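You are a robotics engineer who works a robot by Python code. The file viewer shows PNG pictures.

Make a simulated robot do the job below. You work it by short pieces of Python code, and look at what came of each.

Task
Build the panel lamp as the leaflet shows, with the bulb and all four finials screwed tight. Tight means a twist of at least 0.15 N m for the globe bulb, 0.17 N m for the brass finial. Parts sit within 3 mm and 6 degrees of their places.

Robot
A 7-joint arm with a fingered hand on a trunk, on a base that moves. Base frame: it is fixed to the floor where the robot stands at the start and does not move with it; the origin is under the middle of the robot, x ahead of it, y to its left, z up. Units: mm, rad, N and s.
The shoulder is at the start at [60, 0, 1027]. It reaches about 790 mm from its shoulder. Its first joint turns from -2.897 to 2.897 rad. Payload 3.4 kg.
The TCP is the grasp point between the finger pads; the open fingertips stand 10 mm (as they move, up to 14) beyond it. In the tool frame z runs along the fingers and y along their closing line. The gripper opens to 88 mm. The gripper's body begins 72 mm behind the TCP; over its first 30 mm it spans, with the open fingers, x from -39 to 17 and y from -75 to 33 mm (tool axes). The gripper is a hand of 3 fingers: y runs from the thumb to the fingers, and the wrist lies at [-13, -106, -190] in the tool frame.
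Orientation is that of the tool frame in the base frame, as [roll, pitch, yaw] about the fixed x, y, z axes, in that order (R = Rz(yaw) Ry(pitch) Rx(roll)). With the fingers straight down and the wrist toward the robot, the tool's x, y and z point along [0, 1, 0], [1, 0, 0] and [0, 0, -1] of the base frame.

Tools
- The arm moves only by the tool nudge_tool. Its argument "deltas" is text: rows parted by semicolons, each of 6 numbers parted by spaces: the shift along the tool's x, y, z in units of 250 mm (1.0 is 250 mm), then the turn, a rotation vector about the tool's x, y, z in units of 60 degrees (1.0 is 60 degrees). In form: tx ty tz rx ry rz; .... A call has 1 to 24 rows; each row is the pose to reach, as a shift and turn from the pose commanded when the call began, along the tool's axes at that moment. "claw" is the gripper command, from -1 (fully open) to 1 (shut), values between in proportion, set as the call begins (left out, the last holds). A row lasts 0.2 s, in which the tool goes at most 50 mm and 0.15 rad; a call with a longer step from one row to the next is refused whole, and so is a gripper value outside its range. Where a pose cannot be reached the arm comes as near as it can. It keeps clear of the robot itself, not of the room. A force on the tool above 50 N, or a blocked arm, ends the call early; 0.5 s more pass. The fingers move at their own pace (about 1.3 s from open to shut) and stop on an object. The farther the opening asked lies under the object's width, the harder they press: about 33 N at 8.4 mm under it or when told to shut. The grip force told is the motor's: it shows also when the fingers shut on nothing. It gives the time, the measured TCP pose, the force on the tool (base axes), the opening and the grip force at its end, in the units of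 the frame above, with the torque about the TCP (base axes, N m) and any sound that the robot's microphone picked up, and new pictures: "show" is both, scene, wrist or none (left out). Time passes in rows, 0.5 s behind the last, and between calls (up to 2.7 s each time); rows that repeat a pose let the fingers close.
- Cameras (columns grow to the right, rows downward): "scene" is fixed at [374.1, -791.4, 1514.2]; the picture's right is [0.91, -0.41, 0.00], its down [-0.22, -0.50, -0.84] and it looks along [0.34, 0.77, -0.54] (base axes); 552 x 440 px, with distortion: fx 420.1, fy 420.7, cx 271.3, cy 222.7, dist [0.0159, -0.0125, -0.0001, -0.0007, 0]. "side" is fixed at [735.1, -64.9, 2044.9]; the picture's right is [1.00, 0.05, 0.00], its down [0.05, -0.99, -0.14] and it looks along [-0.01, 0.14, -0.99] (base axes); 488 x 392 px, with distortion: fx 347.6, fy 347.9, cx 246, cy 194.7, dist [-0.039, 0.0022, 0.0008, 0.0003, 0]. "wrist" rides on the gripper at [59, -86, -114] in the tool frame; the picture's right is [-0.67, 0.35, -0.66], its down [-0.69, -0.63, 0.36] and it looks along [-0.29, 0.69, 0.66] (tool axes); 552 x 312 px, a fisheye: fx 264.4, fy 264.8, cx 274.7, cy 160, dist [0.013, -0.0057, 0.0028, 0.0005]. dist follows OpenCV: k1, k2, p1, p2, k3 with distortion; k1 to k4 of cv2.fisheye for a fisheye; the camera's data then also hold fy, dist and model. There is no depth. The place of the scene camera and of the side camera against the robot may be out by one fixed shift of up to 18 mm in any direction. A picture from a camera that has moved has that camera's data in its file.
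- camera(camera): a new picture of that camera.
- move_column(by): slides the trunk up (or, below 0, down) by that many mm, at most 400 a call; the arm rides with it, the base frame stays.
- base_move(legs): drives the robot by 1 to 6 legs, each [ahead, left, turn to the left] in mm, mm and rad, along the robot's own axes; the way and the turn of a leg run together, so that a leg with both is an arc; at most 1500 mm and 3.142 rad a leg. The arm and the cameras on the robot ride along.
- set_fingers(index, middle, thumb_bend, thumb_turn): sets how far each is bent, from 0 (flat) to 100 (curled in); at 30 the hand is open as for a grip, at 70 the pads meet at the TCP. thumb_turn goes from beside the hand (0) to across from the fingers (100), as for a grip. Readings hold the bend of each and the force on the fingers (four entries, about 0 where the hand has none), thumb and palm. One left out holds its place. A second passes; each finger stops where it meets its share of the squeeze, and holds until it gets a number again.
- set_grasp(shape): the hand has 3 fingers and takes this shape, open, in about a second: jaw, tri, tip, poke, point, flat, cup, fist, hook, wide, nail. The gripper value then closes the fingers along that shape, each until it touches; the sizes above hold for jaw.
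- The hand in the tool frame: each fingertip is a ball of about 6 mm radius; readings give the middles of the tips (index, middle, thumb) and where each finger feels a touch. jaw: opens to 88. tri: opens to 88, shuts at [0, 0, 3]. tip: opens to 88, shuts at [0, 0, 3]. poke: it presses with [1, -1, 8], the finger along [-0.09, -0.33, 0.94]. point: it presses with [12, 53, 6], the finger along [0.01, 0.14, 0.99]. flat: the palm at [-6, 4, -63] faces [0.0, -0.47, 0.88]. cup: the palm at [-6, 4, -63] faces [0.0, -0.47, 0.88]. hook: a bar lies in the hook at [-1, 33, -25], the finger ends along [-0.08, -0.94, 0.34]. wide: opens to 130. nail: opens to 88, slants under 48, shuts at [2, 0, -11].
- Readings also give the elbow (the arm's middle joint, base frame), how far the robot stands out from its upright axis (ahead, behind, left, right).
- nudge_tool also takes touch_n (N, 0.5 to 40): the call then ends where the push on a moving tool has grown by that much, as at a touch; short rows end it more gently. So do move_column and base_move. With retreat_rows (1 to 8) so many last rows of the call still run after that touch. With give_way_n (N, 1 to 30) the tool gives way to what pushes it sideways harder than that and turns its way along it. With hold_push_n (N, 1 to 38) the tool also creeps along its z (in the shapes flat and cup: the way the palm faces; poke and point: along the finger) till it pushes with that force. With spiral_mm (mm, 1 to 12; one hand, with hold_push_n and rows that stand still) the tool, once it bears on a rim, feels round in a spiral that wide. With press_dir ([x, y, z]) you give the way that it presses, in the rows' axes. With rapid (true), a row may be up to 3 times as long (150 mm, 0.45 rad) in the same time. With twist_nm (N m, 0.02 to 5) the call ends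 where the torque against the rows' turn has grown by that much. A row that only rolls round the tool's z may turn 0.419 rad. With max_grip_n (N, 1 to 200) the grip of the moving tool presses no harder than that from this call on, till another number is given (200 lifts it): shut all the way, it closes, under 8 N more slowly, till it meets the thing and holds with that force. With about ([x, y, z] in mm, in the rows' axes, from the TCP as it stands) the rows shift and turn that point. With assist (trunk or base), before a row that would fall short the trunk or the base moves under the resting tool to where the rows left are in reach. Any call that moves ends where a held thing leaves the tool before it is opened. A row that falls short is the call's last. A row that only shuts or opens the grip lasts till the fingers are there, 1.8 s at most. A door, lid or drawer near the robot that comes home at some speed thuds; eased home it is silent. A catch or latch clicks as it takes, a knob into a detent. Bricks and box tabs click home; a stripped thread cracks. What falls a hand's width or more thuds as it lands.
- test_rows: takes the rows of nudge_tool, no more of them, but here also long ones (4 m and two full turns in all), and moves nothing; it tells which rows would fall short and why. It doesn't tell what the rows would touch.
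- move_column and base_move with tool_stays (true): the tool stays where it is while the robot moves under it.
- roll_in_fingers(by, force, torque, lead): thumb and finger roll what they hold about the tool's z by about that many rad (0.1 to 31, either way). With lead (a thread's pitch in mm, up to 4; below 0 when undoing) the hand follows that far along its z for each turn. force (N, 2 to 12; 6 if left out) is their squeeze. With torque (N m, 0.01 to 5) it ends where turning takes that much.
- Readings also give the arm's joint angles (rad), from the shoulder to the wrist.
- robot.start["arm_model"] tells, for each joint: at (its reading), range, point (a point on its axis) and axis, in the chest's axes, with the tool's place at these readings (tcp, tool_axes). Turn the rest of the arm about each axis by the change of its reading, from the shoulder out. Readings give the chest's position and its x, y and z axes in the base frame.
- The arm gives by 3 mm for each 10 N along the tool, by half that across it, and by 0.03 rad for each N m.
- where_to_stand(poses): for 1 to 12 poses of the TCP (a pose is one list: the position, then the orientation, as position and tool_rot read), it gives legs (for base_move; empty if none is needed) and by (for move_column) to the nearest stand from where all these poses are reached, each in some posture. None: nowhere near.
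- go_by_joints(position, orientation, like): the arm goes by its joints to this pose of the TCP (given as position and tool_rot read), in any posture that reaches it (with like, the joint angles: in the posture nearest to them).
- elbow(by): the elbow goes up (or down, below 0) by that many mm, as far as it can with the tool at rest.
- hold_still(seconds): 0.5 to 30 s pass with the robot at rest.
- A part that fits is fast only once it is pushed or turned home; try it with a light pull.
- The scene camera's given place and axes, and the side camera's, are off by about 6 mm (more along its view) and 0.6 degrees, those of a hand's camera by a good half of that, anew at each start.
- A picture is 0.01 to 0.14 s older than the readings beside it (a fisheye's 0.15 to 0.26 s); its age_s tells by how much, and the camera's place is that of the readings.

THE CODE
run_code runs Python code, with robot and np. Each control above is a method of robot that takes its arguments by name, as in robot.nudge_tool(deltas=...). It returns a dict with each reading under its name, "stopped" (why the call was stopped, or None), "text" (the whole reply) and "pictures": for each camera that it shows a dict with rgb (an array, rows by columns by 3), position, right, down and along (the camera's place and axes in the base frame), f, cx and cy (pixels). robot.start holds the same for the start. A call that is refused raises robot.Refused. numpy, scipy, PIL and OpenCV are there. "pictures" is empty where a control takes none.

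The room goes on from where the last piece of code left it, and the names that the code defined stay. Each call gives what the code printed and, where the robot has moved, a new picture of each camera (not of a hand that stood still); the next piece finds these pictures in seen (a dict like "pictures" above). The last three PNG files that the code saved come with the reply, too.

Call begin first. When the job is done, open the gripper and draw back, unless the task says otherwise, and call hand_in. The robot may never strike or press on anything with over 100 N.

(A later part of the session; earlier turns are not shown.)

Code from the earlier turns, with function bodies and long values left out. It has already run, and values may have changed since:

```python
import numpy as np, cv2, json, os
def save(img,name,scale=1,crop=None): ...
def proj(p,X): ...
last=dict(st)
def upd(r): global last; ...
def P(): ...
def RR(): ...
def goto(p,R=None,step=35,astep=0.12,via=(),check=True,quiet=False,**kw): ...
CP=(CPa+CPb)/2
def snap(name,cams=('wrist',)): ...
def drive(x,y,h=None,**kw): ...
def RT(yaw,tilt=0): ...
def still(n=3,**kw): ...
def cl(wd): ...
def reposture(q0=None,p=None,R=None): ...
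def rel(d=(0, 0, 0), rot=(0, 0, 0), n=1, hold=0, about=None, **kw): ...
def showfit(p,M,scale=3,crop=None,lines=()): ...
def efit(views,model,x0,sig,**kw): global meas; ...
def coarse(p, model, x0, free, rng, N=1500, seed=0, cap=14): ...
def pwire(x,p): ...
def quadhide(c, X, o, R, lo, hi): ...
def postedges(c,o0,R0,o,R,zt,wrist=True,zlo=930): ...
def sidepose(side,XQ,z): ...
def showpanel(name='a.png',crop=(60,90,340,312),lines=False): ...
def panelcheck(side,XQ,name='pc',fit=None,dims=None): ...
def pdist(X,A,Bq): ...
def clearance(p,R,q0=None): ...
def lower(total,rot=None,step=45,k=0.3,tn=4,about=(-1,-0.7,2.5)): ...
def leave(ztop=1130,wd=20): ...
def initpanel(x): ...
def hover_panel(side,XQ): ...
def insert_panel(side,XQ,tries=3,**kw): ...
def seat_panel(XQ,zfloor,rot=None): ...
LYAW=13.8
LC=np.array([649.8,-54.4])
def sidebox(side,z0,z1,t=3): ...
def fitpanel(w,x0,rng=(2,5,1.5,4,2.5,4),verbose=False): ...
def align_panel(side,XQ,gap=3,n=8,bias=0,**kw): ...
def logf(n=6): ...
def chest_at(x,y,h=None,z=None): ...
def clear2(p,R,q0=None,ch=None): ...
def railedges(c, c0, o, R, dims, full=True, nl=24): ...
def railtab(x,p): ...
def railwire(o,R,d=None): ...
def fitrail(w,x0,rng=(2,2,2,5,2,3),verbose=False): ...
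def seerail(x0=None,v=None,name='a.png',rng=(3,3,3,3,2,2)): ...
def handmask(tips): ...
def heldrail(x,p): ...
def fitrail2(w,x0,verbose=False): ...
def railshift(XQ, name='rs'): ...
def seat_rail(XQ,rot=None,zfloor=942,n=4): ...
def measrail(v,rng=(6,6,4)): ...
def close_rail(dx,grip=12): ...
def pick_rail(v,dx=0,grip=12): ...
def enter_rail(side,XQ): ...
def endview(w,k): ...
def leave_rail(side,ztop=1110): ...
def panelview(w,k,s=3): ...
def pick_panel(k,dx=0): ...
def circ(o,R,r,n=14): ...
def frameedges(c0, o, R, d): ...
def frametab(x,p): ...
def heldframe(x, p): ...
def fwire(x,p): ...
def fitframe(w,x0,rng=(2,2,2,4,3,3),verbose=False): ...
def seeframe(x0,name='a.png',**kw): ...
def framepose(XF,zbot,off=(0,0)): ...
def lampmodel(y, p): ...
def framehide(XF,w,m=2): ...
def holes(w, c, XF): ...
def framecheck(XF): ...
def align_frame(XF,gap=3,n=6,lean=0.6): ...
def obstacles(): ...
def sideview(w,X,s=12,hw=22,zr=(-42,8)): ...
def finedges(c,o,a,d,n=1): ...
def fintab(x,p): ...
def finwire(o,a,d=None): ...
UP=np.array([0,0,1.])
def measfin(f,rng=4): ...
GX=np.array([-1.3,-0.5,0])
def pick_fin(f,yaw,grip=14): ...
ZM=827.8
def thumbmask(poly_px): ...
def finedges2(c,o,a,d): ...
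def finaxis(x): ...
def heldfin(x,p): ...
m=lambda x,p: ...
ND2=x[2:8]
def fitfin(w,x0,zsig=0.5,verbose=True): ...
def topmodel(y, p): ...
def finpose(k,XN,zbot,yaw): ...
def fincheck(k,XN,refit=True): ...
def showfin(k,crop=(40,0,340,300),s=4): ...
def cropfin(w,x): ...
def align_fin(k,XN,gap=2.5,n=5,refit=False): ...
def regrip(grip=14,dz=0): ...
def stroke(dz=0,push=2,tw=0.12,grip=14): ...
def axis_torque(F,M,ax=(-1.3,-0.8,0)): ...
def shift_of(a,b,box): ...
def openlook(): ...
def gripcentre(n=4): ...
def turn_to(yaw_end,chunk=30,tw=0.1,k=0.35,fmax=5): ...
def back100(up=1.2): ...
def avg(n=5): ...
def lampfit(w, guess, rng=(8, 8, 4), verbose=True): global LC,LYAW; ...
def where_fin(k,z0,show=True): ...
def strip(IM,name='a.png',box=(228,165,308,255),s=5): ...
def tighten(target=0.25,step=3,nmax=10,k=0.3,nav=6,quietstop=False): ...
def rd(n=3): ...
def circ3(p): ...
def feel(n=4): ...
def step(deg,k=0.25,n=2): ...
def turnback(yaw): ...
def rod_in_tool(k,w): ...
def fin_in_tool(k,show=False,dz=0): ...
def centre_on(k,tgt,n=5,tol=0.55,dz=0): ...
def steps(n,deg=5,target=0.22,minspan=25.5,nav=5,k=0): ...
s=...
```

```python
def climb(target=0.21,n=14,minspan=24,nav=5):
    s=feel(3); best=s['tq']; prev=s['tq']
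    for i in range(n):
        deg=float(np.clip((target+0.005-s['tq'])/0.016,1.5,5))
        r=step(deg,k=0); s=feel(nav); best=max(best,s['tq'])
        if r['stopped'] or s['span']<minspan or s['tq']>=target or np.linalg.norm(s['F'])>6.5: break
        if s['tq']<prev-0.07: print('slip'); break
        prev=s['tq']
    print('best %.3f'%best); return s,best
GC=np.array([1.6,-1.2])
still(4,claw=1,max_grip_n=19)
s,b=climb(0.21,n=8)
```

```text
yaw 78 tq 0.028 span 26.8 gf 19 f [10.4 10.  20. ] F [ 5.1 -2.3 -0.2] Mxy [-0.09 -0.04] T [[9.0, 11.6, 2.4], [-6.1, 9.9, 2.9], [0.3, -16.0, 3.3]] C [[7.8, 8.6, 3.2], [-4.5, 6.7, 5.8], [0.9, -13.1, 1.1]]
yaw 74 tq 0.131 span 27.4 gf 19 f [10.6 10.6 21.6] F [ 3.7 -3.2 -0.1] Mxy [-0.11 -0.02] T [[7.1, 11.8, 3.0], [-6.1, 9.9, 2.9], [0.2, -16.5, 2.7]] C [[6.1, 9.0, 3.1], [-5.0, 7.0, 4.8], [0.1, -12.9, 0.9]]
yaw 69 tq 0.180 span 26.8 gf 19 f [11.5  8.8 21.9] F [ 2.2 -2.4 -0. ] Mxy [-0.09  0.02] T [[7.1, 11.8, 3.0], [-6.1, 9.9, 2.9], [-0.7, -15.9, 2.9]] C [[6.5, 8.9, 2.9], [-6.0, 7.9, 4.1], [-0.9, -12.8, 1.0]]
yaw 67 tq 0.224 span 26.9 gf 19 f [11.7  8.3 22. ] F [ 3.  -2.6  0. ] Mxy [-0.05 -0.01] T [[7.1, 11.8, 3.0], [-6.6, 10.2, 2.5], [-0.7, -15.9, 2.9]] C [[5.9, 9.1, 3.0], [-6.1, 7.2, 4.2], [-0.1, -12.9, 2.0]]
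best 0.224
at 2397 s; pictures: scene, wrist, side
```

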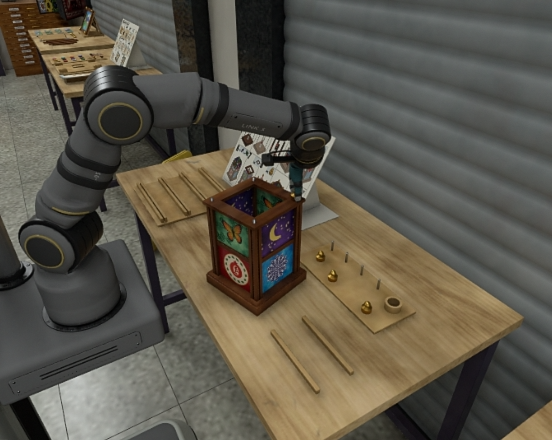

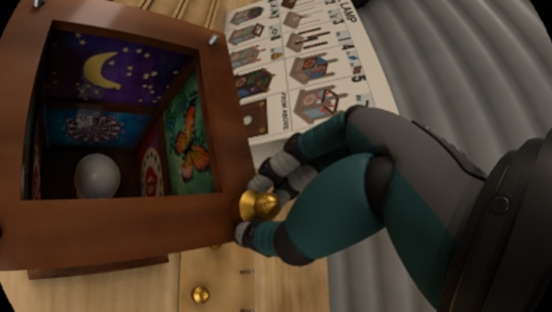

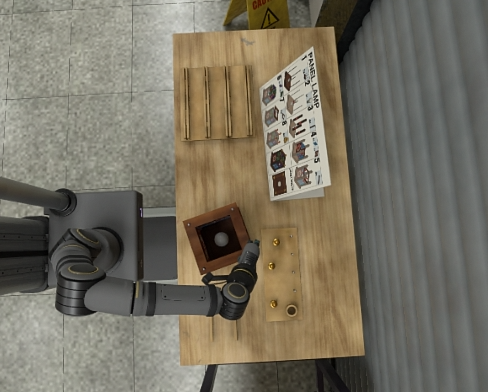

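```python
s=feel(8)
still(5,claw=cl(38)); print(last['mean force'],last['finger forces'])
rel([0,0,35],n=4,touch_n=3)
r=upd(robot.set_grasp(shape='jaw')); still(5,claw=cl(40),max_grip_n=12)
turnback(100)
upd(robot.hold_still(seconds=0.5)); w=snap('lf')
w2,M=lampfit(w,[*LC,LYAW],rng=(3,3,2))
TQ={'FR':s['tq']}
FIN={1:np.array([831.9,-141.6]),3:np.array([845,-265.3]),0:np.array([844,-60.8])}
print(GX,ZM)
# clearances for picking the remaining finials
for k,f in FIN.items():
    for base in ((250,-160),(290,-160),(345,-145),(232,-118)):
        ch=chest_at(*base)
        for yaw in (35,50,65,80,95,110):
            for zc in (1107,1000):
                ch=chest_at(*base,z=zc)
                o=clear2(np.r_[f,838],RT(yaw),q0=[0.4,0.8,0.3,1.0,0.3,1.3,-1.2],ch=ch)
                m=min([int(v.split()[0]) for v in o[0].values()]+[70])
                if o[1]<1 and m>=15: print(k,base,yaw,zc,m,o[0],o[2].round(2))
```

```text
0.33  1.15 -1.7 ]
1 (250, -160) 95 1107 37 {'upper': '57 frame', 'fore': '37 frame', 'palm': '56 posts'} [ 0.42  1.34  0.39  0.73  0.24  1.28 -1.94]
1 (250, -160) 95 1000 17 {'upper': '38 frame', 'fore': '17 frame', 'palm': '56 posts'} [ 0.44  1.12  0.41  0.8   0.26  1.41 -1.84]
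1 (290, -160) 50 1107 39 {'fore': '62 frame', 'wrist': '65 frame', 'flange': '60 posts', 'cam': '39 walls', 'stalk': '47 walls', 'palm': '64 posts'} [ 0.72  0.94  0.55  1.65  0.42  0.4  -1.57]
1 (290, -160) 50 1000 39 {'fore': '40 frame', 'wrist': '63 frame', 'flange': '60 posts', 'cam': '39 walls', 'stalk': '47 walls', 'palm': '64 posts'} [ 0.63  0.62  0.43  1.69  0.56  0.63 -1.49]
1 (290, -160) 65 1107 64 {'cam': '66 walls', 'palm': '64 posts'} [ 0.67  0.99  0.5   1.5   0.38  0.64 -1.73]
1 (290, -160) 65 1000 49 {'fore': '49 frame', 'cam': '66 walls', 'palm': '64 posts'} [ 0.63  0.71  0.44  1.54  0.47  0.83 -1.64]
1 (290, -160) 80 1107 60 {'palm': '60 posts'} [ 0.61  1.07  0.47  1.33  0.31  0.87 -1.86]
1 (290, -160) 80 1000 51 {'fore': '51 frame', 'palm': '60 posts'} [ 0.61  0.81  0.46  1.37  0.37  1.05 -1.77]
1 (290, -160) 95 1107 56 {'palm': '56 posts'} [ 0.54  1.16  0.45  1.13  0.23  1.1  -1.99]
1 (290, -160) 95 1000 45 {'upper': '63 frame', 'fore': '45 frame', 'palm': '56 posts'} [ 0.56  0.92  0.46  1.18  0.28  1.26 -1.9 ]
1 (290, -160) 110 1107 52 {'upper': '65 frame', 'fore': '59 frame', 'palm': '52 posts'} [ 0.46  1.26  0.42  0.91  0.16  1.33 -2.13]
1 (290, -160) 110 1000 28 {'upper': '33 frame', 'fore': '28 frame', 'palm': '52 posts'} [ 0.48  1.04  0.45  0.97  0.19  1.48 -2.04]
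1 (345, -145) 50 1107 39 {'fore': '67 frame', 'wrist': '66 frame', 'flange': '60 posts', 'cam': '39 walls', 'stalk': '47 walls', 'palm': '64 posts'} [ 0.95  0.87  0.68  1.9   0.37  0.31 -1.63]
1 (345, -145) 50 1000 39 {'fore': '43 frame', 'wrist': '68 frame', 'flange': '60 posts', 'cam': '39 walls', 'stalk': '47 walls', 'palm': '64 posts'} [ 0.73  0.46  0.44  1.94  0.72  0.61 -1.7 ]
1 (345, -145) 65 1107 64 {'cam': '66 walls', 'palm': '64 posts'} [ 0.85  0.89  0.58  1.77  0.39  0.55 -1.83]
1 (345, -145) 65 1000 57 {'fore': '57 frame', 'cam': '66 walls', 'palm': '64 posts'} [ 0.74  0.55  0.45  1.81  0.59  0.8  -1.8 ]
1 (345, -145) 80 1107 60 {'palm': '60 posts'} [ 0.77  0.94  0.52  1.63  0.32  0.77 -1.96]
1 (345, -145) 80 1000 60 {'fore': '64 frame', 'palm': '60 posts'} [ 0.73  0.64  0.47  1.66  0.45  0.98 -1.9 ]
1 (345, -145) 95 1107 56 {'palm': '56 posts'} [ 0.7   1.    0.49  1.48  0.23  0.97 -2.07]
1 (345, -145) 95 1000 56 {'upper': '63 frame', 'fore': '64 frame', 'palm': '56 posts'} [ 0.69  0.74  0.49  1.52  0.33  1.16 -2.01]
1 (345, -145) 110 1107 52 {'palm': '52 posts'} [ 0.62  1.07  0.48  1.33  0.14  1.16 -2.2 ]
1 (345, -145) 110 1000 46 {'upper': '46 frame', 'fore': '59 frame', 'palm': '52 posts'} [ 0.64  0.82  0.5   1.37  0.21  1.33 -2.13]
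1 (232, -118) 50 1107 38 {'fore': '38 frame', 'wrist': '64 frame', 'flange': '60 posts', 'cam': '39 walls', 'stalk': '47 walls', 'palm': '64 posts'} [ 0.6   1.09  0.4   1.26  0.42  0.63 -1.54]
1 (232, -118) 65 1107 39 {'fore': '39 frame', 'cam': '66 walls', 'palm': '64 posts'} [ 0.57  1.19  0.39  1.04  0.36  0.89 -1.68]
1 (232, -118) 65 1000 15 {'fore': '15 frame', 'cam': '66 walls', 'palm': '64 posts'} [ 0.57  0.96  0.38  1.09  0.38  1.04 -1.57]
1 (232, -118) 80 1107 23 {'upper': '63 frame', 'fore': '23 frame', 'palm': '60 posts'} [ 0.5   1.34  0.38  0.74  0.3   1.18 -1.81]
3 (250, -160) 35 1107 70 {} [ 0.73  1.06  0.37  1.29  0.48  0.55 -1.48]
3 (250, -160) 35 1000 70 {} [ 0.68  0.81  0.29  1.33  0.51  0.73 -1.35]
3 (250, -160) 50 1107 70 {} [ 0.71  1.16  0.36  1.09  0.42  0.8  -1.63]
3 (250, -160) 50 1000 70 {} [ 0.69  0.92  0.33  1.14  0.44  0.96 -1.51]
3 (250, -160) 65 1107 70 {} [ 0.66  1.3   0.36  0.82  0.35  1.08 -1.76]
3 (250, -160) 65 1000 70 {} [ 0.66  1.07  0.35  0.88  0.36  1.22 -1.65]
3 (250, -160) 80 1000 57 {'upper': '57 frame', 'fore': '65 frame'} [ 0.56  1.33  0.34  0.38  0.3   1.57 -1.77]
3 (290, -160) 35 1107 70 {} [ 0.85  0.97  0.45  1.52  0.5   0.46 -1.57]
3 (290, -160) 35 1000 70 {} [ 0.76  0.68  0.32  1.56  0.58  0.67 -1.46]
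3 (290, -160) 50 1107 70 {} [ 0.81  1.04  0.41  1.36  0.45  0.7  -1.72]
3 (290, -160) 50 1000 70 {} [ 0.77  0.78  0.35  1.4   0.5   0.88 -1.61]
3 (290, -160) 65 1107 70 {} [ 0.77  1.13  0.39  1.16  0.37  0.94 -1.84]
3 (290, -160) 65 1000 70 {} [ 0.76  0.89  0.37  1.2   0.41  1.1  -1.74]
3 (290, -160) 80 1107 70 {} [ 0.7   1.25  0.37  0.92  0.29  1.19 -1.97]
3 (290, -160) 80 1000 70 {} [ 0.71  1.02  0.38  0.97  0.32  1.34 -1.87]
3 (290, -160) 95 1107 67 {'upper': '67 frame'} [ 0.61  1.41  0.34  0.59  0.23  1.48 -2.11]
3 (290, -160) 95 1000 54 {'upper': '54 frame', 'fore': '66 frame'} [ 0.63  1.18  0.37  0.68  0.24  1.6  -2.02]
3 (345, -145) 35 1107 70 {} [ 1.06  0.89  0.55  1.75  0.5   0.4  -1.69]
3 (345, -145) 35 1000 70 {} [ 0.86  0.54  0.31  1.79  0.71  0.67 -1.66]
3 (345, -145) 50 1107 70 {} [ 0.97  0.93  0.46  1.61  0.48  0.64 -1.86]
3 (345, -145) 50 1000 70 {} [ 0.88  0.63  0.33  1.64  0.6   0.86 -1.78]
3 (345, -145) 65 1107 70 {} [ 0.91  0.99  0.42  1.45  0.39  0.86 -1.97]
3 (345, -145) 65 1000 70 {} [ 0.88  0.73  0.36  1.49  0.47  1.05 -1.88]
3 (345, -145) 80 1107 70 {} [ 0.85  1.08  0.4   1.28  0.29  1.07 -2.08]
3 (345, -145) 80 1000 70 {} [ 0.85  0.83  0.38  1.32  0.36  1.24 -2.  ]
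3 (345, -145) 95 1107 70 {} [ 0.79  1.16  0.39  1.1   0.2   1.27 -2.21]
3 (345, -145) 95 1000 56 {'upper': '56 frame'} [ 0.8   0.93  0.4   1.14  0.25  1.43 -2.13]
3 (345, -145) 110 1107 70 {} [ 0.71  1.25  0.37  0.92  0.11  1.46 -2.35]
3 (345, -145) 110 1000 39 {'upper': '39 frame', 'fore': '69 frame'} [ 0.73  1.03  0.4   0.97  0.15  1.62 -2.28]
3 (232, -118) 35 1107 70 {} [ 0.72  1.18  0.31  1.03  0.45  0.71 -1.45]
3 (232, -118) 35 1000 67 {'fore': '67 frame'} [ 0.7   0.95  0.27  1.08  0.46  0.86 -1.33]
3 (232, -118) 50 1107 70 {} [ 0.69  1.33  0.32  0.74  0.38  1.   -1.59]
3 (232, -118) 50 1000 66 {'fore': '66 frame'} [ 0.69  1.1   0.31  0.8   0.39  1.13 -1.48]
0 (250, -160) 80 1107 17 {'fore': '17 frame', 'wrist': '43 frame', 'flange': '47 posts', 'cam': '17 posts', 'stalk': '27 posts', 'palm': '61 posts'} [ 0.35  1.22  0.43  1.    0.3   0.93 -1.68]
0 (290, -160) 80 1107 17 {'fore': '27 frame', 'wrist': '44 frame', 'flange': '47 posts', 'cam': '17 posts', 'stalk': '27 posts', 'palm': '61 posts'} [ 0.45  1.08  0.49  1.31  0.31  0.78 -1.73]
0 (290, -160) 80 1000 16 {'upper': '67 frame', 'fore': '16 frame', 'wrist': '42 frame', 'flange': '47 posts', 'cam': '17 posts', 'stalk': '27 posts', 'palm': '61 posts'} [ 0.45  0.83  0.48  1.35  0.36  0.95 -1.62]
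0 (290, -160) 95 1107 28 {'fore': '28 finials', 'wrist': '66 frame', 'flange': '62 posts', 'cam': '43 posts', 'stalk': '54 posts', 'palm': '69 posts'} [ 0.39  1.18  0.47  1.1   0.24  1.03 -1.87]
0 (290, -160) 110 1107 18 {'upper': '41 frame', 'fore': '18 finials', 'cam': '67 posts'} [ 0.3   1.29  0.44  0.85  0.18  1.28 -2.01]
0 (345, -145) 80 1107 17 {'fore': '33 frame', 'wrist': '46 frame', 'flange': '47 posts', 'cam': '17 posts', 'stalk': '27 posts', 'palm': '61 posts'} [ 0.62  0.95  0.57  1.64  0.32  0.65 -1.81]
0 (345, -145) 80 1000 17 {'upper': '67 frame', 'fore': '23 frame', 'wrist': '44 frame', 'flange': '47 posts', 'cam': '17 posts', 'stalk': '27 posts', 'palm': '61 posts'} [ 0.58  0.65  0.53  1.67  0.44  0.86 -1.74]
0 (345, -145) 95 1107 38 {'fore': '38 finials', 'wrist': '68 frame', 'flange': '62 posts', 'cam': '43 posts', 'stalk': '54 posts', 'palm': '69 posts'} [ 0.55  1.02  0.53  1.48  0.24  0.87 -1.94]
0 (345, -145) 95 1000 27 {'upper': '49 frame', 'fore': '27 finials', 'wrist': '66 frame', 'flange': '62 posts', 'cam': '43 posts', 'stalk': '54 posts', 'palm': '69 posts'} [ 0.55  0.75  0.53  1.52  0.33  1.05 -1.86]
0 (345, -145) 110 1107 35 {'fore': '35 finials', 'cam': '67 posts'} [ 0.47  1.09  0.51  1.32  0.16  1.08 -2.07]
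0 (345, -145) 110 1000 24 {'upper': '29 frame', 'fore': '24 finials', 'cam': '67 posts'} [ 0.49  0.84  0.54  1.35  0.23  1.25 -1.99]
at 2412 s; pictures: scene, wrist, side
```

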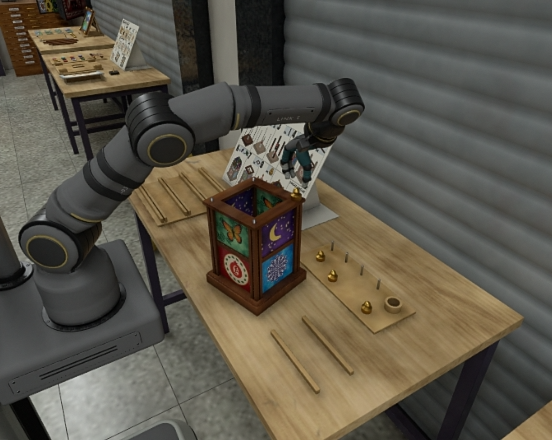

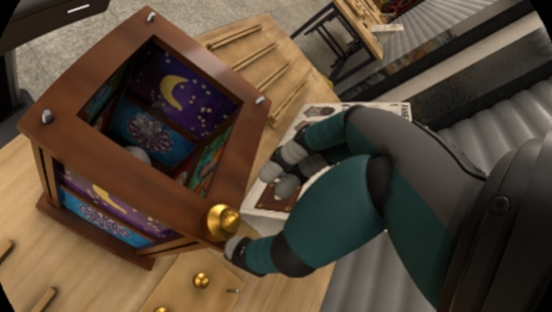

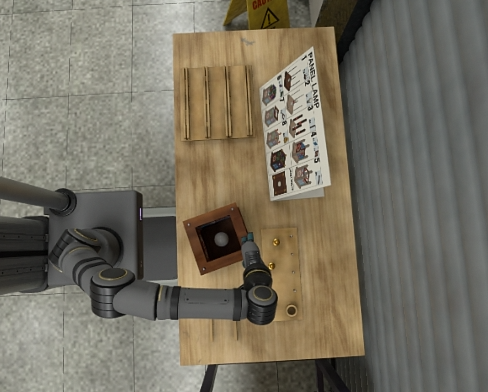

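```python
print(TQ,LC,LYAW,GX,ZM)
def measfin(f,rng=4):
    upd(robot.hold_still(seconds=0.5)); w=snap('fm')
    m=lambda x,p:finedges(p['position'],np.array(x[:3]),UP,ND2)
    x=coarse(w,m,[f[0],f[1],ZM],(0,1),(rng,rng)); x,cs,Ms=efit([w],m,x,[3,3,0.3],srchs=(2,1.2,1))
    u=proj(w,x+[0,0,10])[0].astype(int); save(showfit(w,Ms[0],8,(u[0]-50,u[1]-45,u[0]+50,min(312,u[1]+45)),lines=finwire(x,UP,ND2)),'b.png'); return x[:2]
goto(np.r_[P()[:2],1135],RT(97))
drive(345,-145,touch_n=8)
f=FIN[0]; Rg=RT(97)
for z in (1130,1080,1030,980,930,880,838):
    print(z,clear2(np.r_[f,z],Rg))
```

```text
{'FR': np.float64(0.2143717135004272)} [662.35 -60.61] 23.10056922277385 [-1.3 -0.5  0. ] 827.8
t=2413 pos [747.8, -94.7, 1133.7] F [0.6, -0.1, 0.5] M [-0.01, 0.02, -0.01] w 40.5 gf 0.0 stop=None err [-0.3 -1.2 -1.3] 0.002
base [344.5, -144.8, 0.105] t=2416 pos [863.9, -113.9, 1133.8] F [0.3, 0.2, -0.3] M [0.0, 0.02, 0.01] w 40.5 gf 0.0 stop=None
1130 ({}, 0.0, array([ 0.55,  0.55,  0.61,  1.19,  0.34,  1.51, -1.63]), 'elbow', array([ 558., -190., 1313.]))
1080 ({}, 0.0, array([ 0.57,  0.57,  0.6 ,  1.32,  0.34,  1.38, -1.7 ]), 'elbow', array([ 561., -195., 1309.]))
1030 ({}, 0.0, array([ 0.57,  0.62,  0.59,  1.42,  0.33,  1.26, -1.77]), 'elbow', array([ 570., -201., 1300.]))
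980 ({'flange': '69 finials', 'cam': '50 finials', 'stalk': '62 finials', 'palm': '66 frame'}, 0.0, array([ 0.57,  0.7 ,  0.58,  1.48,  0.31,  1.15, -1.82]), 'elbow', array([ 583., -207., 1286.]))
930 ({'fore': '67 finials', 'flange': '55 frame', 'cam': '39 frame', 'stalk': '50 frame', 'palm': '66 frame'}, 0.0, array([ 0.56,  0.8 ,  0.56,  1.5 ,  0.29,  1.05, -1.87]), 'elbow', array([ 598., -213., 1267.]))
880 ({'fore': '47 finials', 'flange': '61 frame', 'cam': '46 posts', 'stalk': '57 posts'}, 0.0, array([ 0.55,  0.91,  0.54,  1.49,  0.26,  0.96, -1.92]), 'elbow', array([ 614., -219., 1242.]))
838 ({'fore': '38 finials', 'flange': '64 posts', 'cam': '46 posts', 'stalk': '57 posts'}, 0.0, array([ 0.53,  1.02,  0.52,  1.46,  0.24,  0.9 , -1.96]), 'elbow', array([ 628., -222., 1217.]))
at 2416 s; pictures: scene, wrist, side
```

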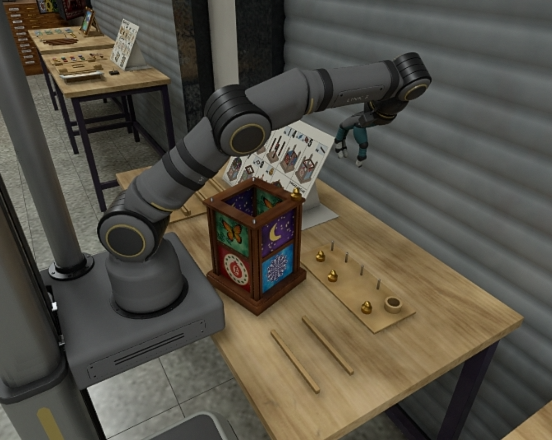

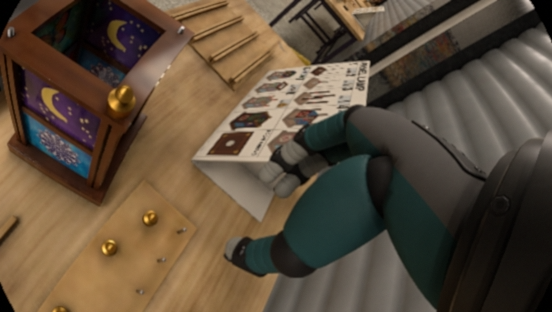

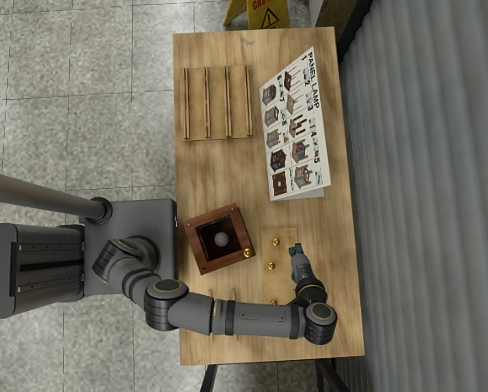

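```python
def descend(p,R,zs):
    for z in zs:
        r=goto(np.r_[p[:2],z],R,step=25,touch_n=4,quiet=True)
        o=clear2(P(),RR()); print(z,o[0],np.array(last['joint angles']),last['chest position'][2])
        m=min([int(v.split()[0]) for v in o[0].values()]+[70])
        if r['stopped'] or m<15: raise RuntimeError('near')
pg=np.r_[f,837.7]-Rg@GX; ph=pg-Rg@[8,10,30]
goto(np.r_[ph[:2],1125],Rg,claw=cl(40))
descend(ph,Rg,(1020,930,ph[2]))
f=measfin(f); print(f)
```

```text
t=2416 pos [852.4, -69.6, 1126.8] F [-0.2, -0.3, -0.6] M [0.0, 0.01, 0.02] w 40.5 gf 0.1 stop=None err [ 0.6 -0.2  1.8] 0.003
1020 {} [ 0.56  0.68  0.57  1.37  0.31  1.27 -1.78] 1105.2
930 {'flange': '65 frame', 'cam': '50 frame', 'stalk': '62 frame'} [ 0.56  0.82  0.54  1.45  0.28  1.08 -1.89] 1105.2
867.7 {'fore': '52 finials', 'cam': '58 posts', 'stalk': '69 posts'} [ 0.54  0.96  0.52  1.44  0.26  0.97 -1.94] 1105.2
fit [844.97 -59.71 827.54] +- [0.13 0.36 0.55] n 67 med 0.13 px
[844.97 -59.71]
at 2429 s; pictures: scene, wrist, side, b.png
```

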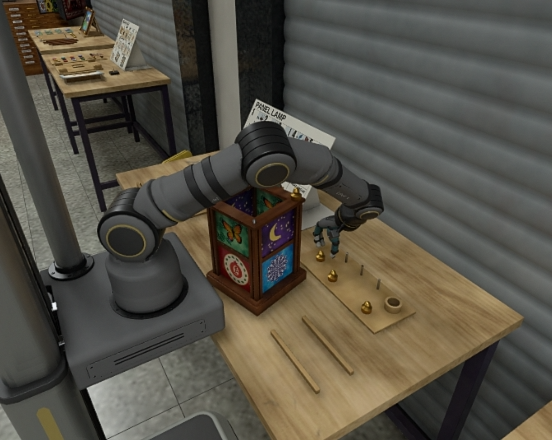

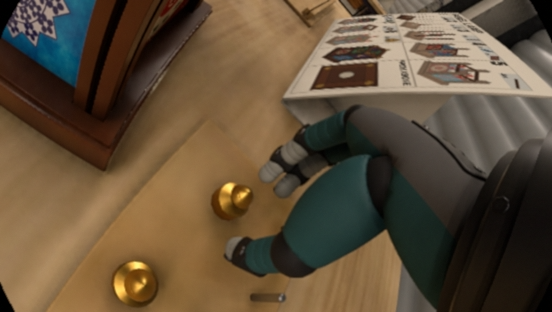

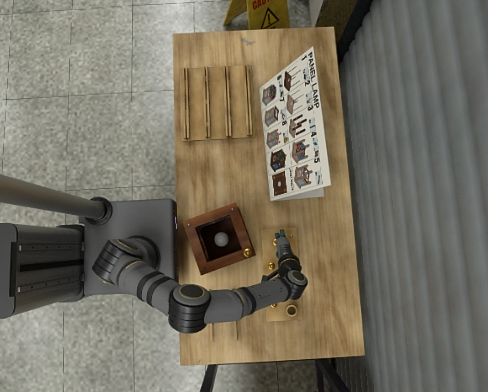

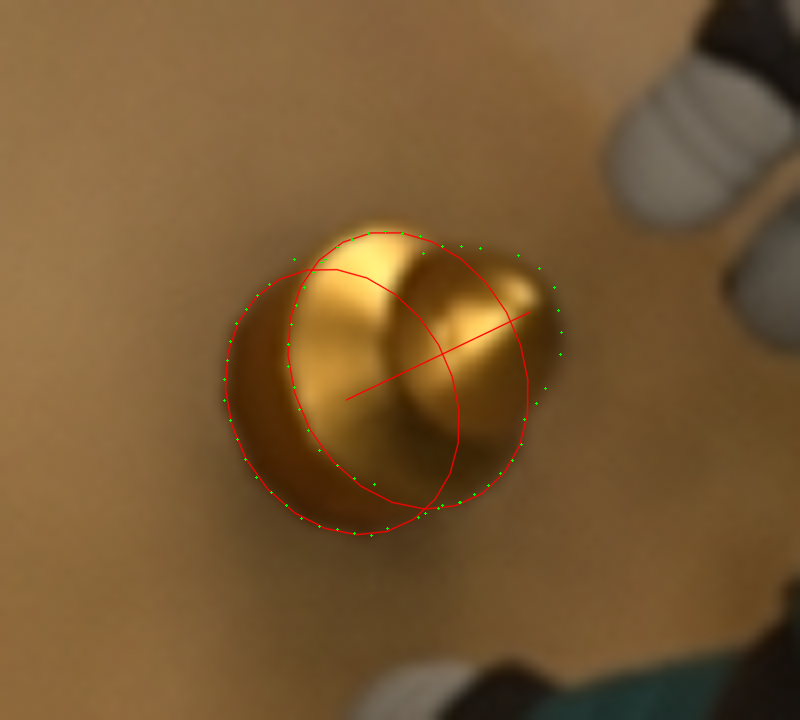

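```python
def grab_fin(f,Rg,grip=12):
    pg=np.r_[f,837.7]-Rg@GX
    d=pg+[0,0,26]-P(); print('correct',d)
    r=rel(d,n=2,touch_n=2); assert not r['stopped']
    r=rel([0,0,-20],n=5,touch_n=2,claw=cl(35),hold=1); assert not r['stopped']
    f=measfin(f,2.5); e=RR().T@(np.r_[f,ZM]-P())-GX; e[2]=0; print('left',e)
    if np.linalg.norm(e)>0.8: rel(RR()@e*0.8,hold=1)
    r=rel([0,0,-10],n=12,touch_n=1.5); print(r['finger forces'],r.get('touch'))
    assert r['stopped'] and P()[2]<841
    rel([0,0,0.9],hold=1)
    still(12,claw=1,max_grip_n=4); 
    r=still(5,claw=1,max_grip_n=grip); s=feel(3)
    assert s['f'][2]>5 and s['span']>26
    rel([0,0,25],n=5,touch_n=4,hold=1); s=feel(3)
    return snap('fg')
w=grab_fin(f,Rg)
XN,M1=fitfin(w,np.array([-1.2,-0.7,10.3,1.5,0]),zsig=0.4); print(XN)
save(showfit(w,M1,6,(170,140,350,290),lines=finwire(w['tcp']+w['R']@XN[:3],w['R']@finaxis(XN),ND2)),'a.png')
```

```text
correct [-7.28 12.23 -3.2 ]
t=2430 pos [844.1, -58.0, 863.5] F [0.0, 0.4, -0.1] M [-0.04, -0.01, -0.02] w 40.5 gf 0.1 stop=None  
t=2432 pos [842.8, -59.4, 842.6] F [-0.4, 0.1, 1.2] M [0.01, -0.02, 0.0] w 36.0 gf 0.0 stop=None  
fit [844.76 -60.43 827.81] +- [0.11 0.22 0.29] n 36 med 0.18 px
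left [-0.32 -1.24  0.  ]
t=2433 pos [843.8, -59.9, 843.8] F [-0.5, -0.2, 0.3] M [-0.01, 0.01, -0.01] w 36.0 gf 0.1 stop=None  
t=2435 pos [843.4, -59.1, 838.0] F [-0.2, -0.1, 2.5] M [0.02, 0.0, -0.01] w 36.0 gf 0.0 stop=stopped in row 10: the force on the tool changed by as much as was asked; the commanded pose now lies on the row's line, as far along as the tool got  ["stopped in row 10: the force on the tool changed by as much as was asked; the commanded pose now lies on the row's line, as far along as the tool got"]
[1.1, 0.0, 0.0, 0.0, 1.3, 0.0] [[7.5, 23.7, 9.9], None, [3.0, -26.9, 9.6]]
t=2436 pos [844.7, -60.5, 838.5] F [0.3, 0.1, 0.8] M [-0.02, 0.03, 0.01] w 35.0 gf 0.1 stop=None  
yaw 97 tq -0.004 span 28.4 gf 8 f [4.7 3.  7.3] F [ 0.3 -0.  -0.1] Mxy [-0.   -0.01] T [[5.5, 13.5, 3.1], [-8.9, 10.6, 3.0], [0.1, -16.4, 1.4]] C [[5.0, 10.0, 2.7], [-5.9, 7.1, 3.2], [1.1, -12.1, 1.9]]
t=2443 pos [842.1, -58.3, 864.7] F [-0.6, 0.2, -0.7] M [-0.02, 0.02, -0.01] w 16.6 gf 8.1 stop=None  
yaw 97 tq -0.007 span 28.9 gf 8 f [5.4 2.5 7.3] F [ 0.  -0.1 -0.5] Mxy [0. 0.] T [[5.5, 13.5, 3.1], [-8.9, 10.6, 3.0], [0.0, -16.9, 1.8]] C [[4.0, 9.8, 2.9], [-6.2, 7.0, 3.0], [0.9, -11.8, 1.8]]
fit [-0.67  0.39 12.33  0.23  0.72] +- [0.32 0.59 0.85 1.11 0.9 ] n 51 med 0.12 px
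[-0.67  0.39 12.33  0.23  0.72]
at 2445 s; pictures: scene, wrist, side, b.png, a.png
```

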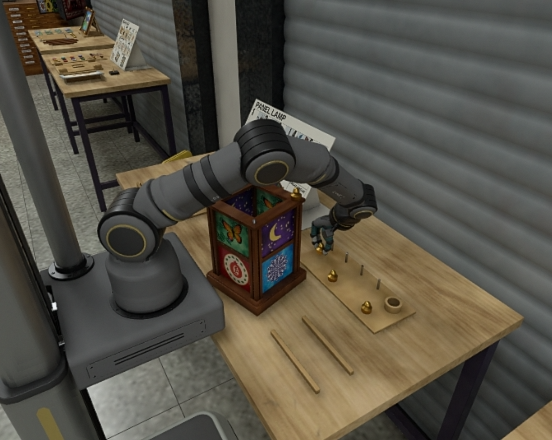

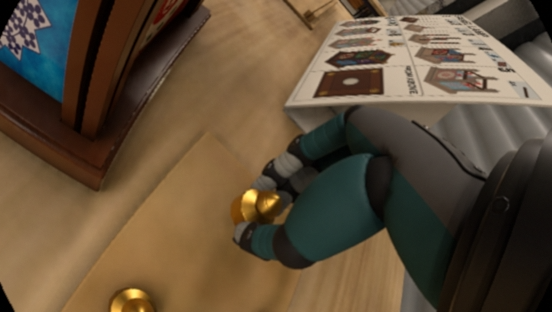

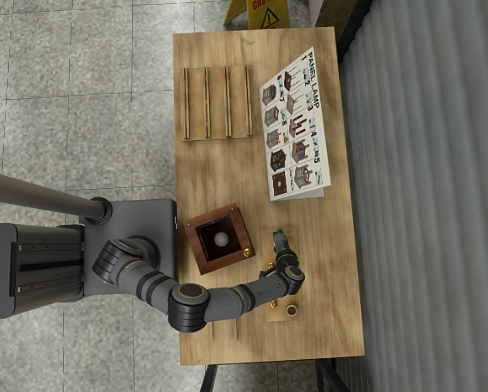

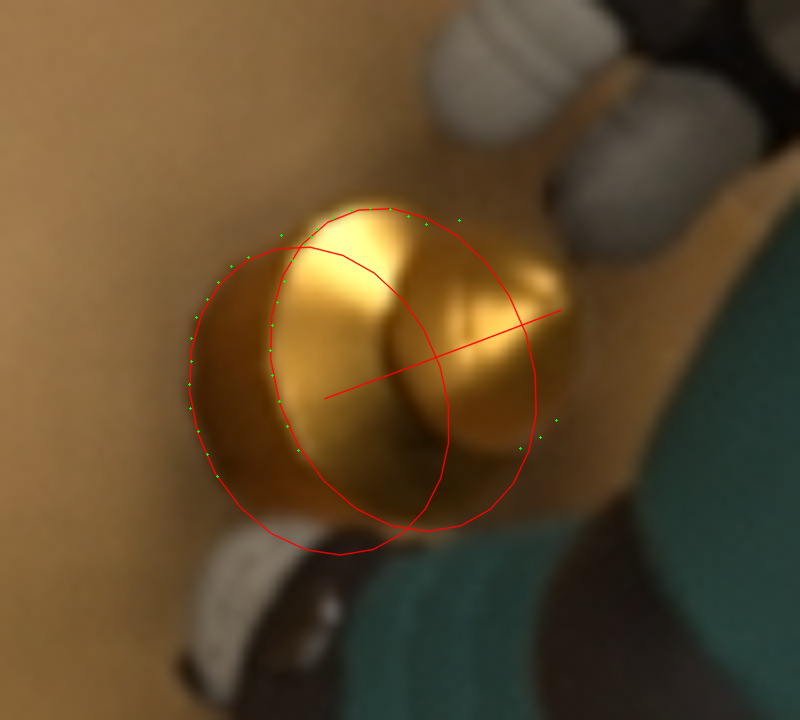

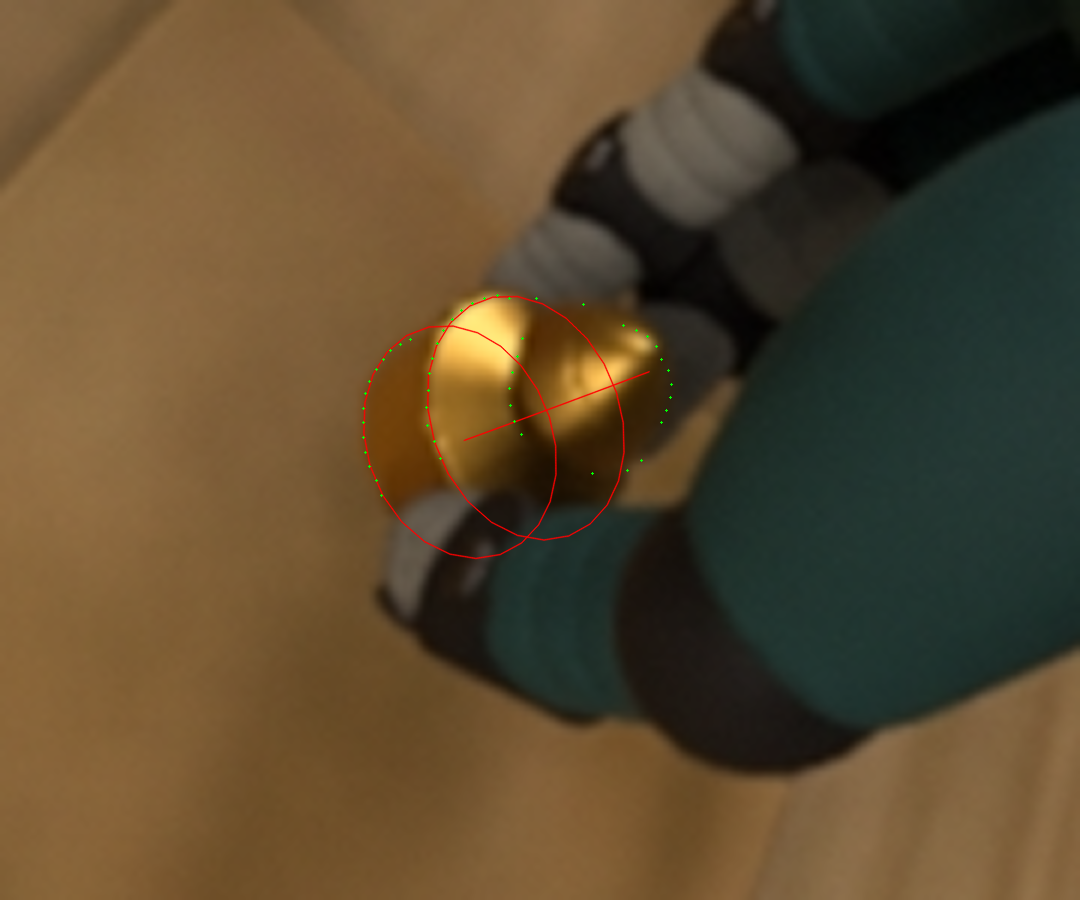

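```python
print(circ3(feel(4)['C']))
def refine_held(w,z=10.5,x0=(0,-0.8)):
    x,M1=fitfin(w,np.array([x0[0],x0[1],z,1.0,0.3]),zsig=0.4,verbose=False)
    ray=x[:3]-CP; ray/=ray[2]; x=x.copy(); x[:3]+=ray*(z-x[2]); return x
XN=refine_held(w); print(XN)
descend(ph,Rg,(930,1020,1125))
drive(185,0)
for yaw in (100,50,0,-50,-100):
    p,R=finpose('FL',XN,1055,yaw); print(yaw,clear2(p,R,q0=[yaw/250,0.5,0,1.3,yaw/200,1.2,-yaw/55]))
```

```text
yaw 97 tq -0.017 span 28.9 gf 9 f [5.4 2.5 7.3] F [-0.2  0.  -0.5] Mxy [ 0.02 -0.01] T [[5.5, 13.5, 3.1], [-8.9, 10.6, 3.0], [0.0, -16.9, 1.8]] C [[4.4, 10.2, 3.0], [-5.8, 7.1, 2.7], [1.4, -12.4, 1.9]]
(array([ 2.14, -1.03]), np.float64(11.39839740167028))
[-0.23 -1.01 10.5   1.17 -0.55]
930 {'flange': '67 frame', 'cam': '51 frame', 'stalk': '63 frame'} [ 0.56  0.84  0.55  1.43  0.27  1.09 -1.87] 1105.2
1020 {} [ 0.58  0.67  0.59  1.39  0.3   1.26 -1.78] 1105.2
1125 {} [ 0.55  0.6   0.61  1.14  0.32  1.53 -1.63] 1105.2
base [187.4, -1.1, 0.108] t=2461 pos [693.3, 73.2, 1125.2] F [-0.3, 0.7, 0.0] M [0.02, -0.01, 0.01] w 15.6 gf 8.1 stop=None
100 ({'palm': '64 frame'}, 0.0, array([ 0.36,  0.64,  0.14,  1.18,  0.54,  1.56, -1.95]), 'elbow', array([ 423.,  -38., 1296.]))
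50 ({'palm': '64 frame'}, 0.0, array([ 0.35,  0.27,  0.08,  1.73,  0.72,  0.92, -1.43]), 'elbow', array([ 345.,  -18., 1350.]))
0 ({'palm': '64 frame'}, 0.0, array([ 0.04,  0.06, -0.05,  1.98,  0.  ,  0.43,  0.02]), 'elbow', array([ 296.,    6., 1365.]))
-50 ({'palm': '64 posts'}, 0.0, array([-0.26,  0.21, -0.13,  1.81, -0.72,  0.93,  1.51]), 'elbow', array([ 328.,   32., 1355.]))
-100 ({'palm': '64 posts'}, 0.0, array([-0.3 ,  0.56, -0.19,  1.31, -0.51,  1.56,  2.06]), 'elbow', array([ 402.,   65., 1310.]))
at 2461 s; pictures: scene, wrist, side
```

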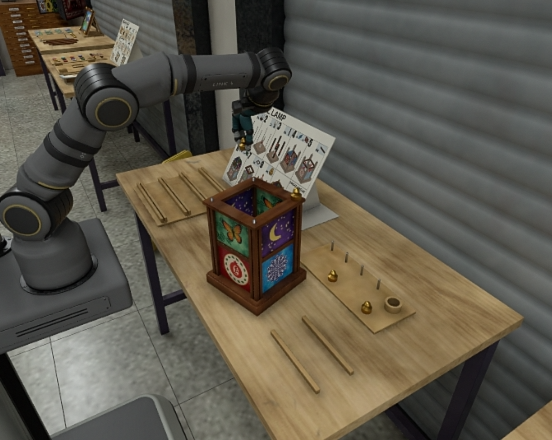

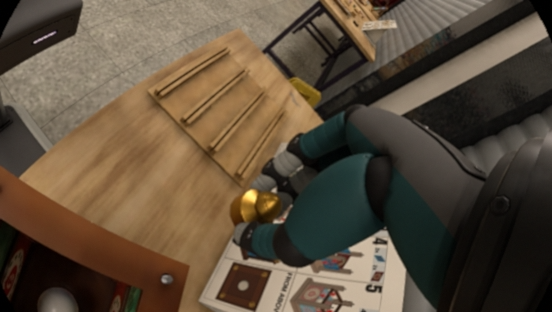

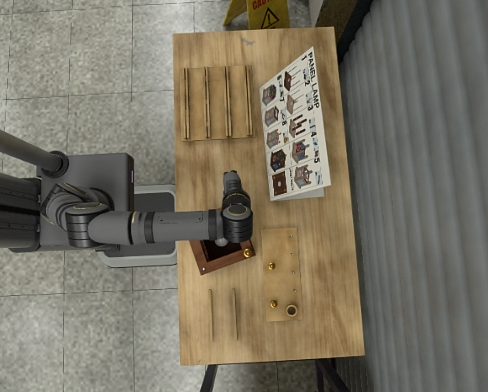

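```python
XN=np.array([0.2,-1.0,10.5,0.7,0.1])
goto(*finpose('FL',XN,1100,100)); reposture()
goto(*finpose('FL',XN,1078,100),step=8,touch_n=2)
upd(robot.hold_still(seconds=0.5))
X2,e,rv=fincheck('FL',XN,refit=False); showfin('FL',crop=(0,40,360,312),s=4)
```

```text
t=2462 pos [695.8, 24.6, 1110.0] F [0.1, 0.5, -0.5] M [0.01, 0.02, 0.01] w 15.1 gf 8.3 stop=None err [-0.9 -1.  -0.5] 0.006
q [ 0.3   0.6   0.04  1.09  0.6   1.67 -1.91] e 0.00 path min [ 694.74   24.24 1104.51] max [ 696.54   25.63 1111.58]
t=2463 pos [695.6, 24.2, 1109.5] F [-1.0, 0.0, -1.2] M [0.02, 0.02, 0.02] w 16.5 gf 8.5 stop=None [0.34, 0.611, 0.105, 1.073, 0.565, 1.674, -1.885]
t=2464 pos [696.6, 26.4, 1089.7] F [-0.5, 0.3, -0.3] M [0.03, 0.02, 0.05] w 16.5 gf 8.5 stop=None err [-0.1  0.8  1.2] 0.005
XN [ 0.2 -1.  10.5  0.7  0.1] cam [ 0.09 -1.36 -2.33] n 97 | need [  0.18   0.15 -19.55] turn [ 0.09  0.25 -0.  ]
at 2465 s; pictures: scene, wrist, side, a.png
```

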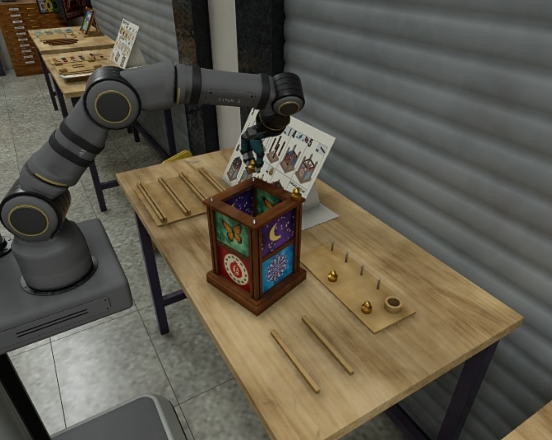

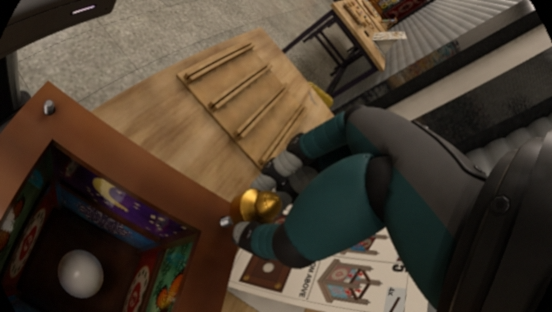

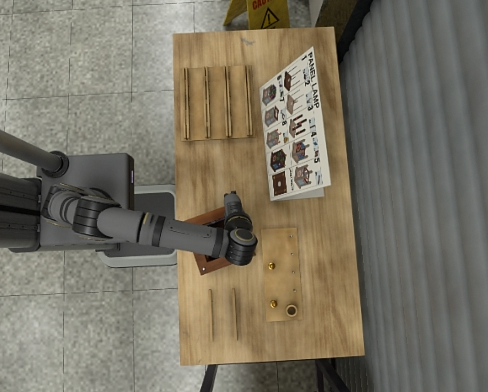

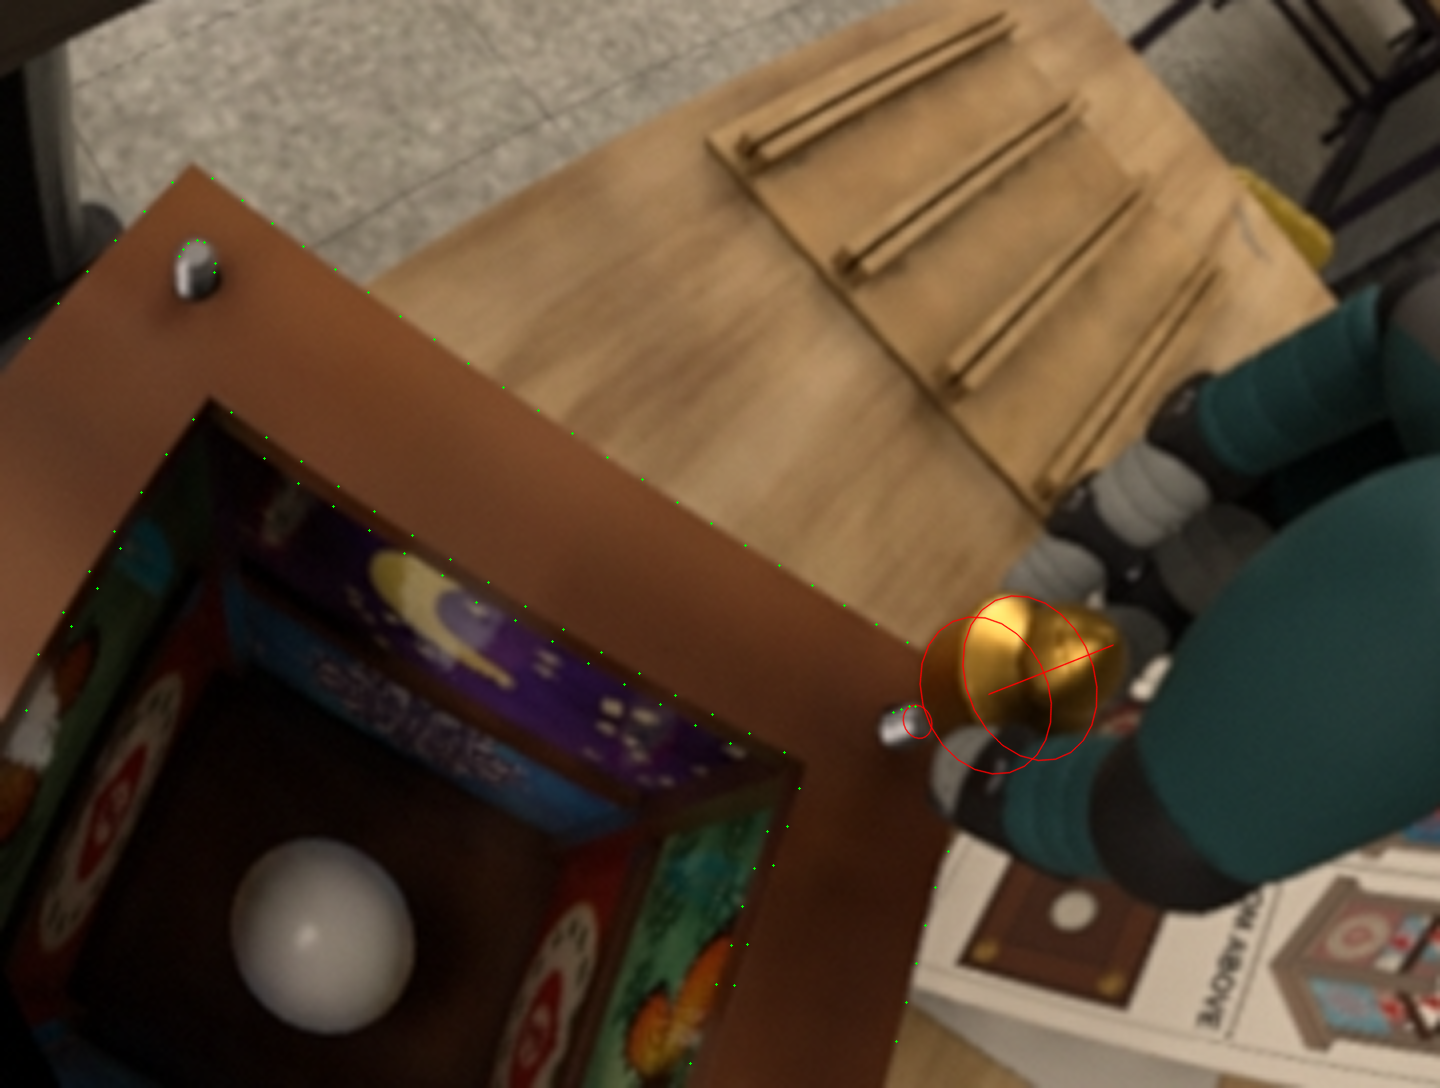

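```python
ok,XN,e=align_fin('FL',XN); print(ok,e)
if ok:
    z0=P()[2]
    r=rel([0,0,e[2]-6],n=8,touch_n=1.5)
    upd(robot.hold_still(seconds=0.6)); print(last['mean force'],last['finger forces'])
    X2,e2,rv=fincheck('FL',XN,refit=False)
showfin('FL',crop=(150,140,330,290),s=6)
```

```text
XN [ 0.2 -1.  10.5  0.7  0.1] cam [ 0.07 -1.42 -2.37] n 97 | need [  0.18   0.16 -19.55] turn [ 0.06  0.26 -0.  ]
t=2466 pos [696.8, 25.7, 1072.4] F [0.9, -1.2, 0.1] M [-0.01, 0.0, 0.03] w 15.9 gf 8.3 stop=None [0.24, 0.3, -1.03] 
XN [ 0.2 -1.  10.5  0.7  0.1] cam [ 0.25 -0.83 -1.51] n 85 | need [-0.07  0.31 -2.77] turn [ 0.08  0.23 -0.  ]
True [-0.07  0.31 -2.77]
t=2468 pos [697.8, 26.1, 1067.3] F [0.7, 1.1, -2.3] M [0.0, 0.02, 0.02] w 16.5 gf 8.0 stop=stopped in row 6: the force on the tool changed by as much as was asked; the commanded pose now lies on the row's line, as far along as the tool got  ["stopped in row 6: the force on the tool changed by as much as was asked; the commanded pose now lies on the row's line, as far along as the tool got"]
[0.49, 1.04, -2.3] [8.4, 3.1, 0.0, 0.1, 10.4, 0.0]
XN [ 0.2 -1.  10.5  0.7  0.1] cam [-0.71 -0.61 -1.49] n 85 | need [-0.6  -0.01  2.67] turn [ 0.07  0.28 -0.  ]
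at 2468 s; pictures: scene, wrist, side, a.png
```

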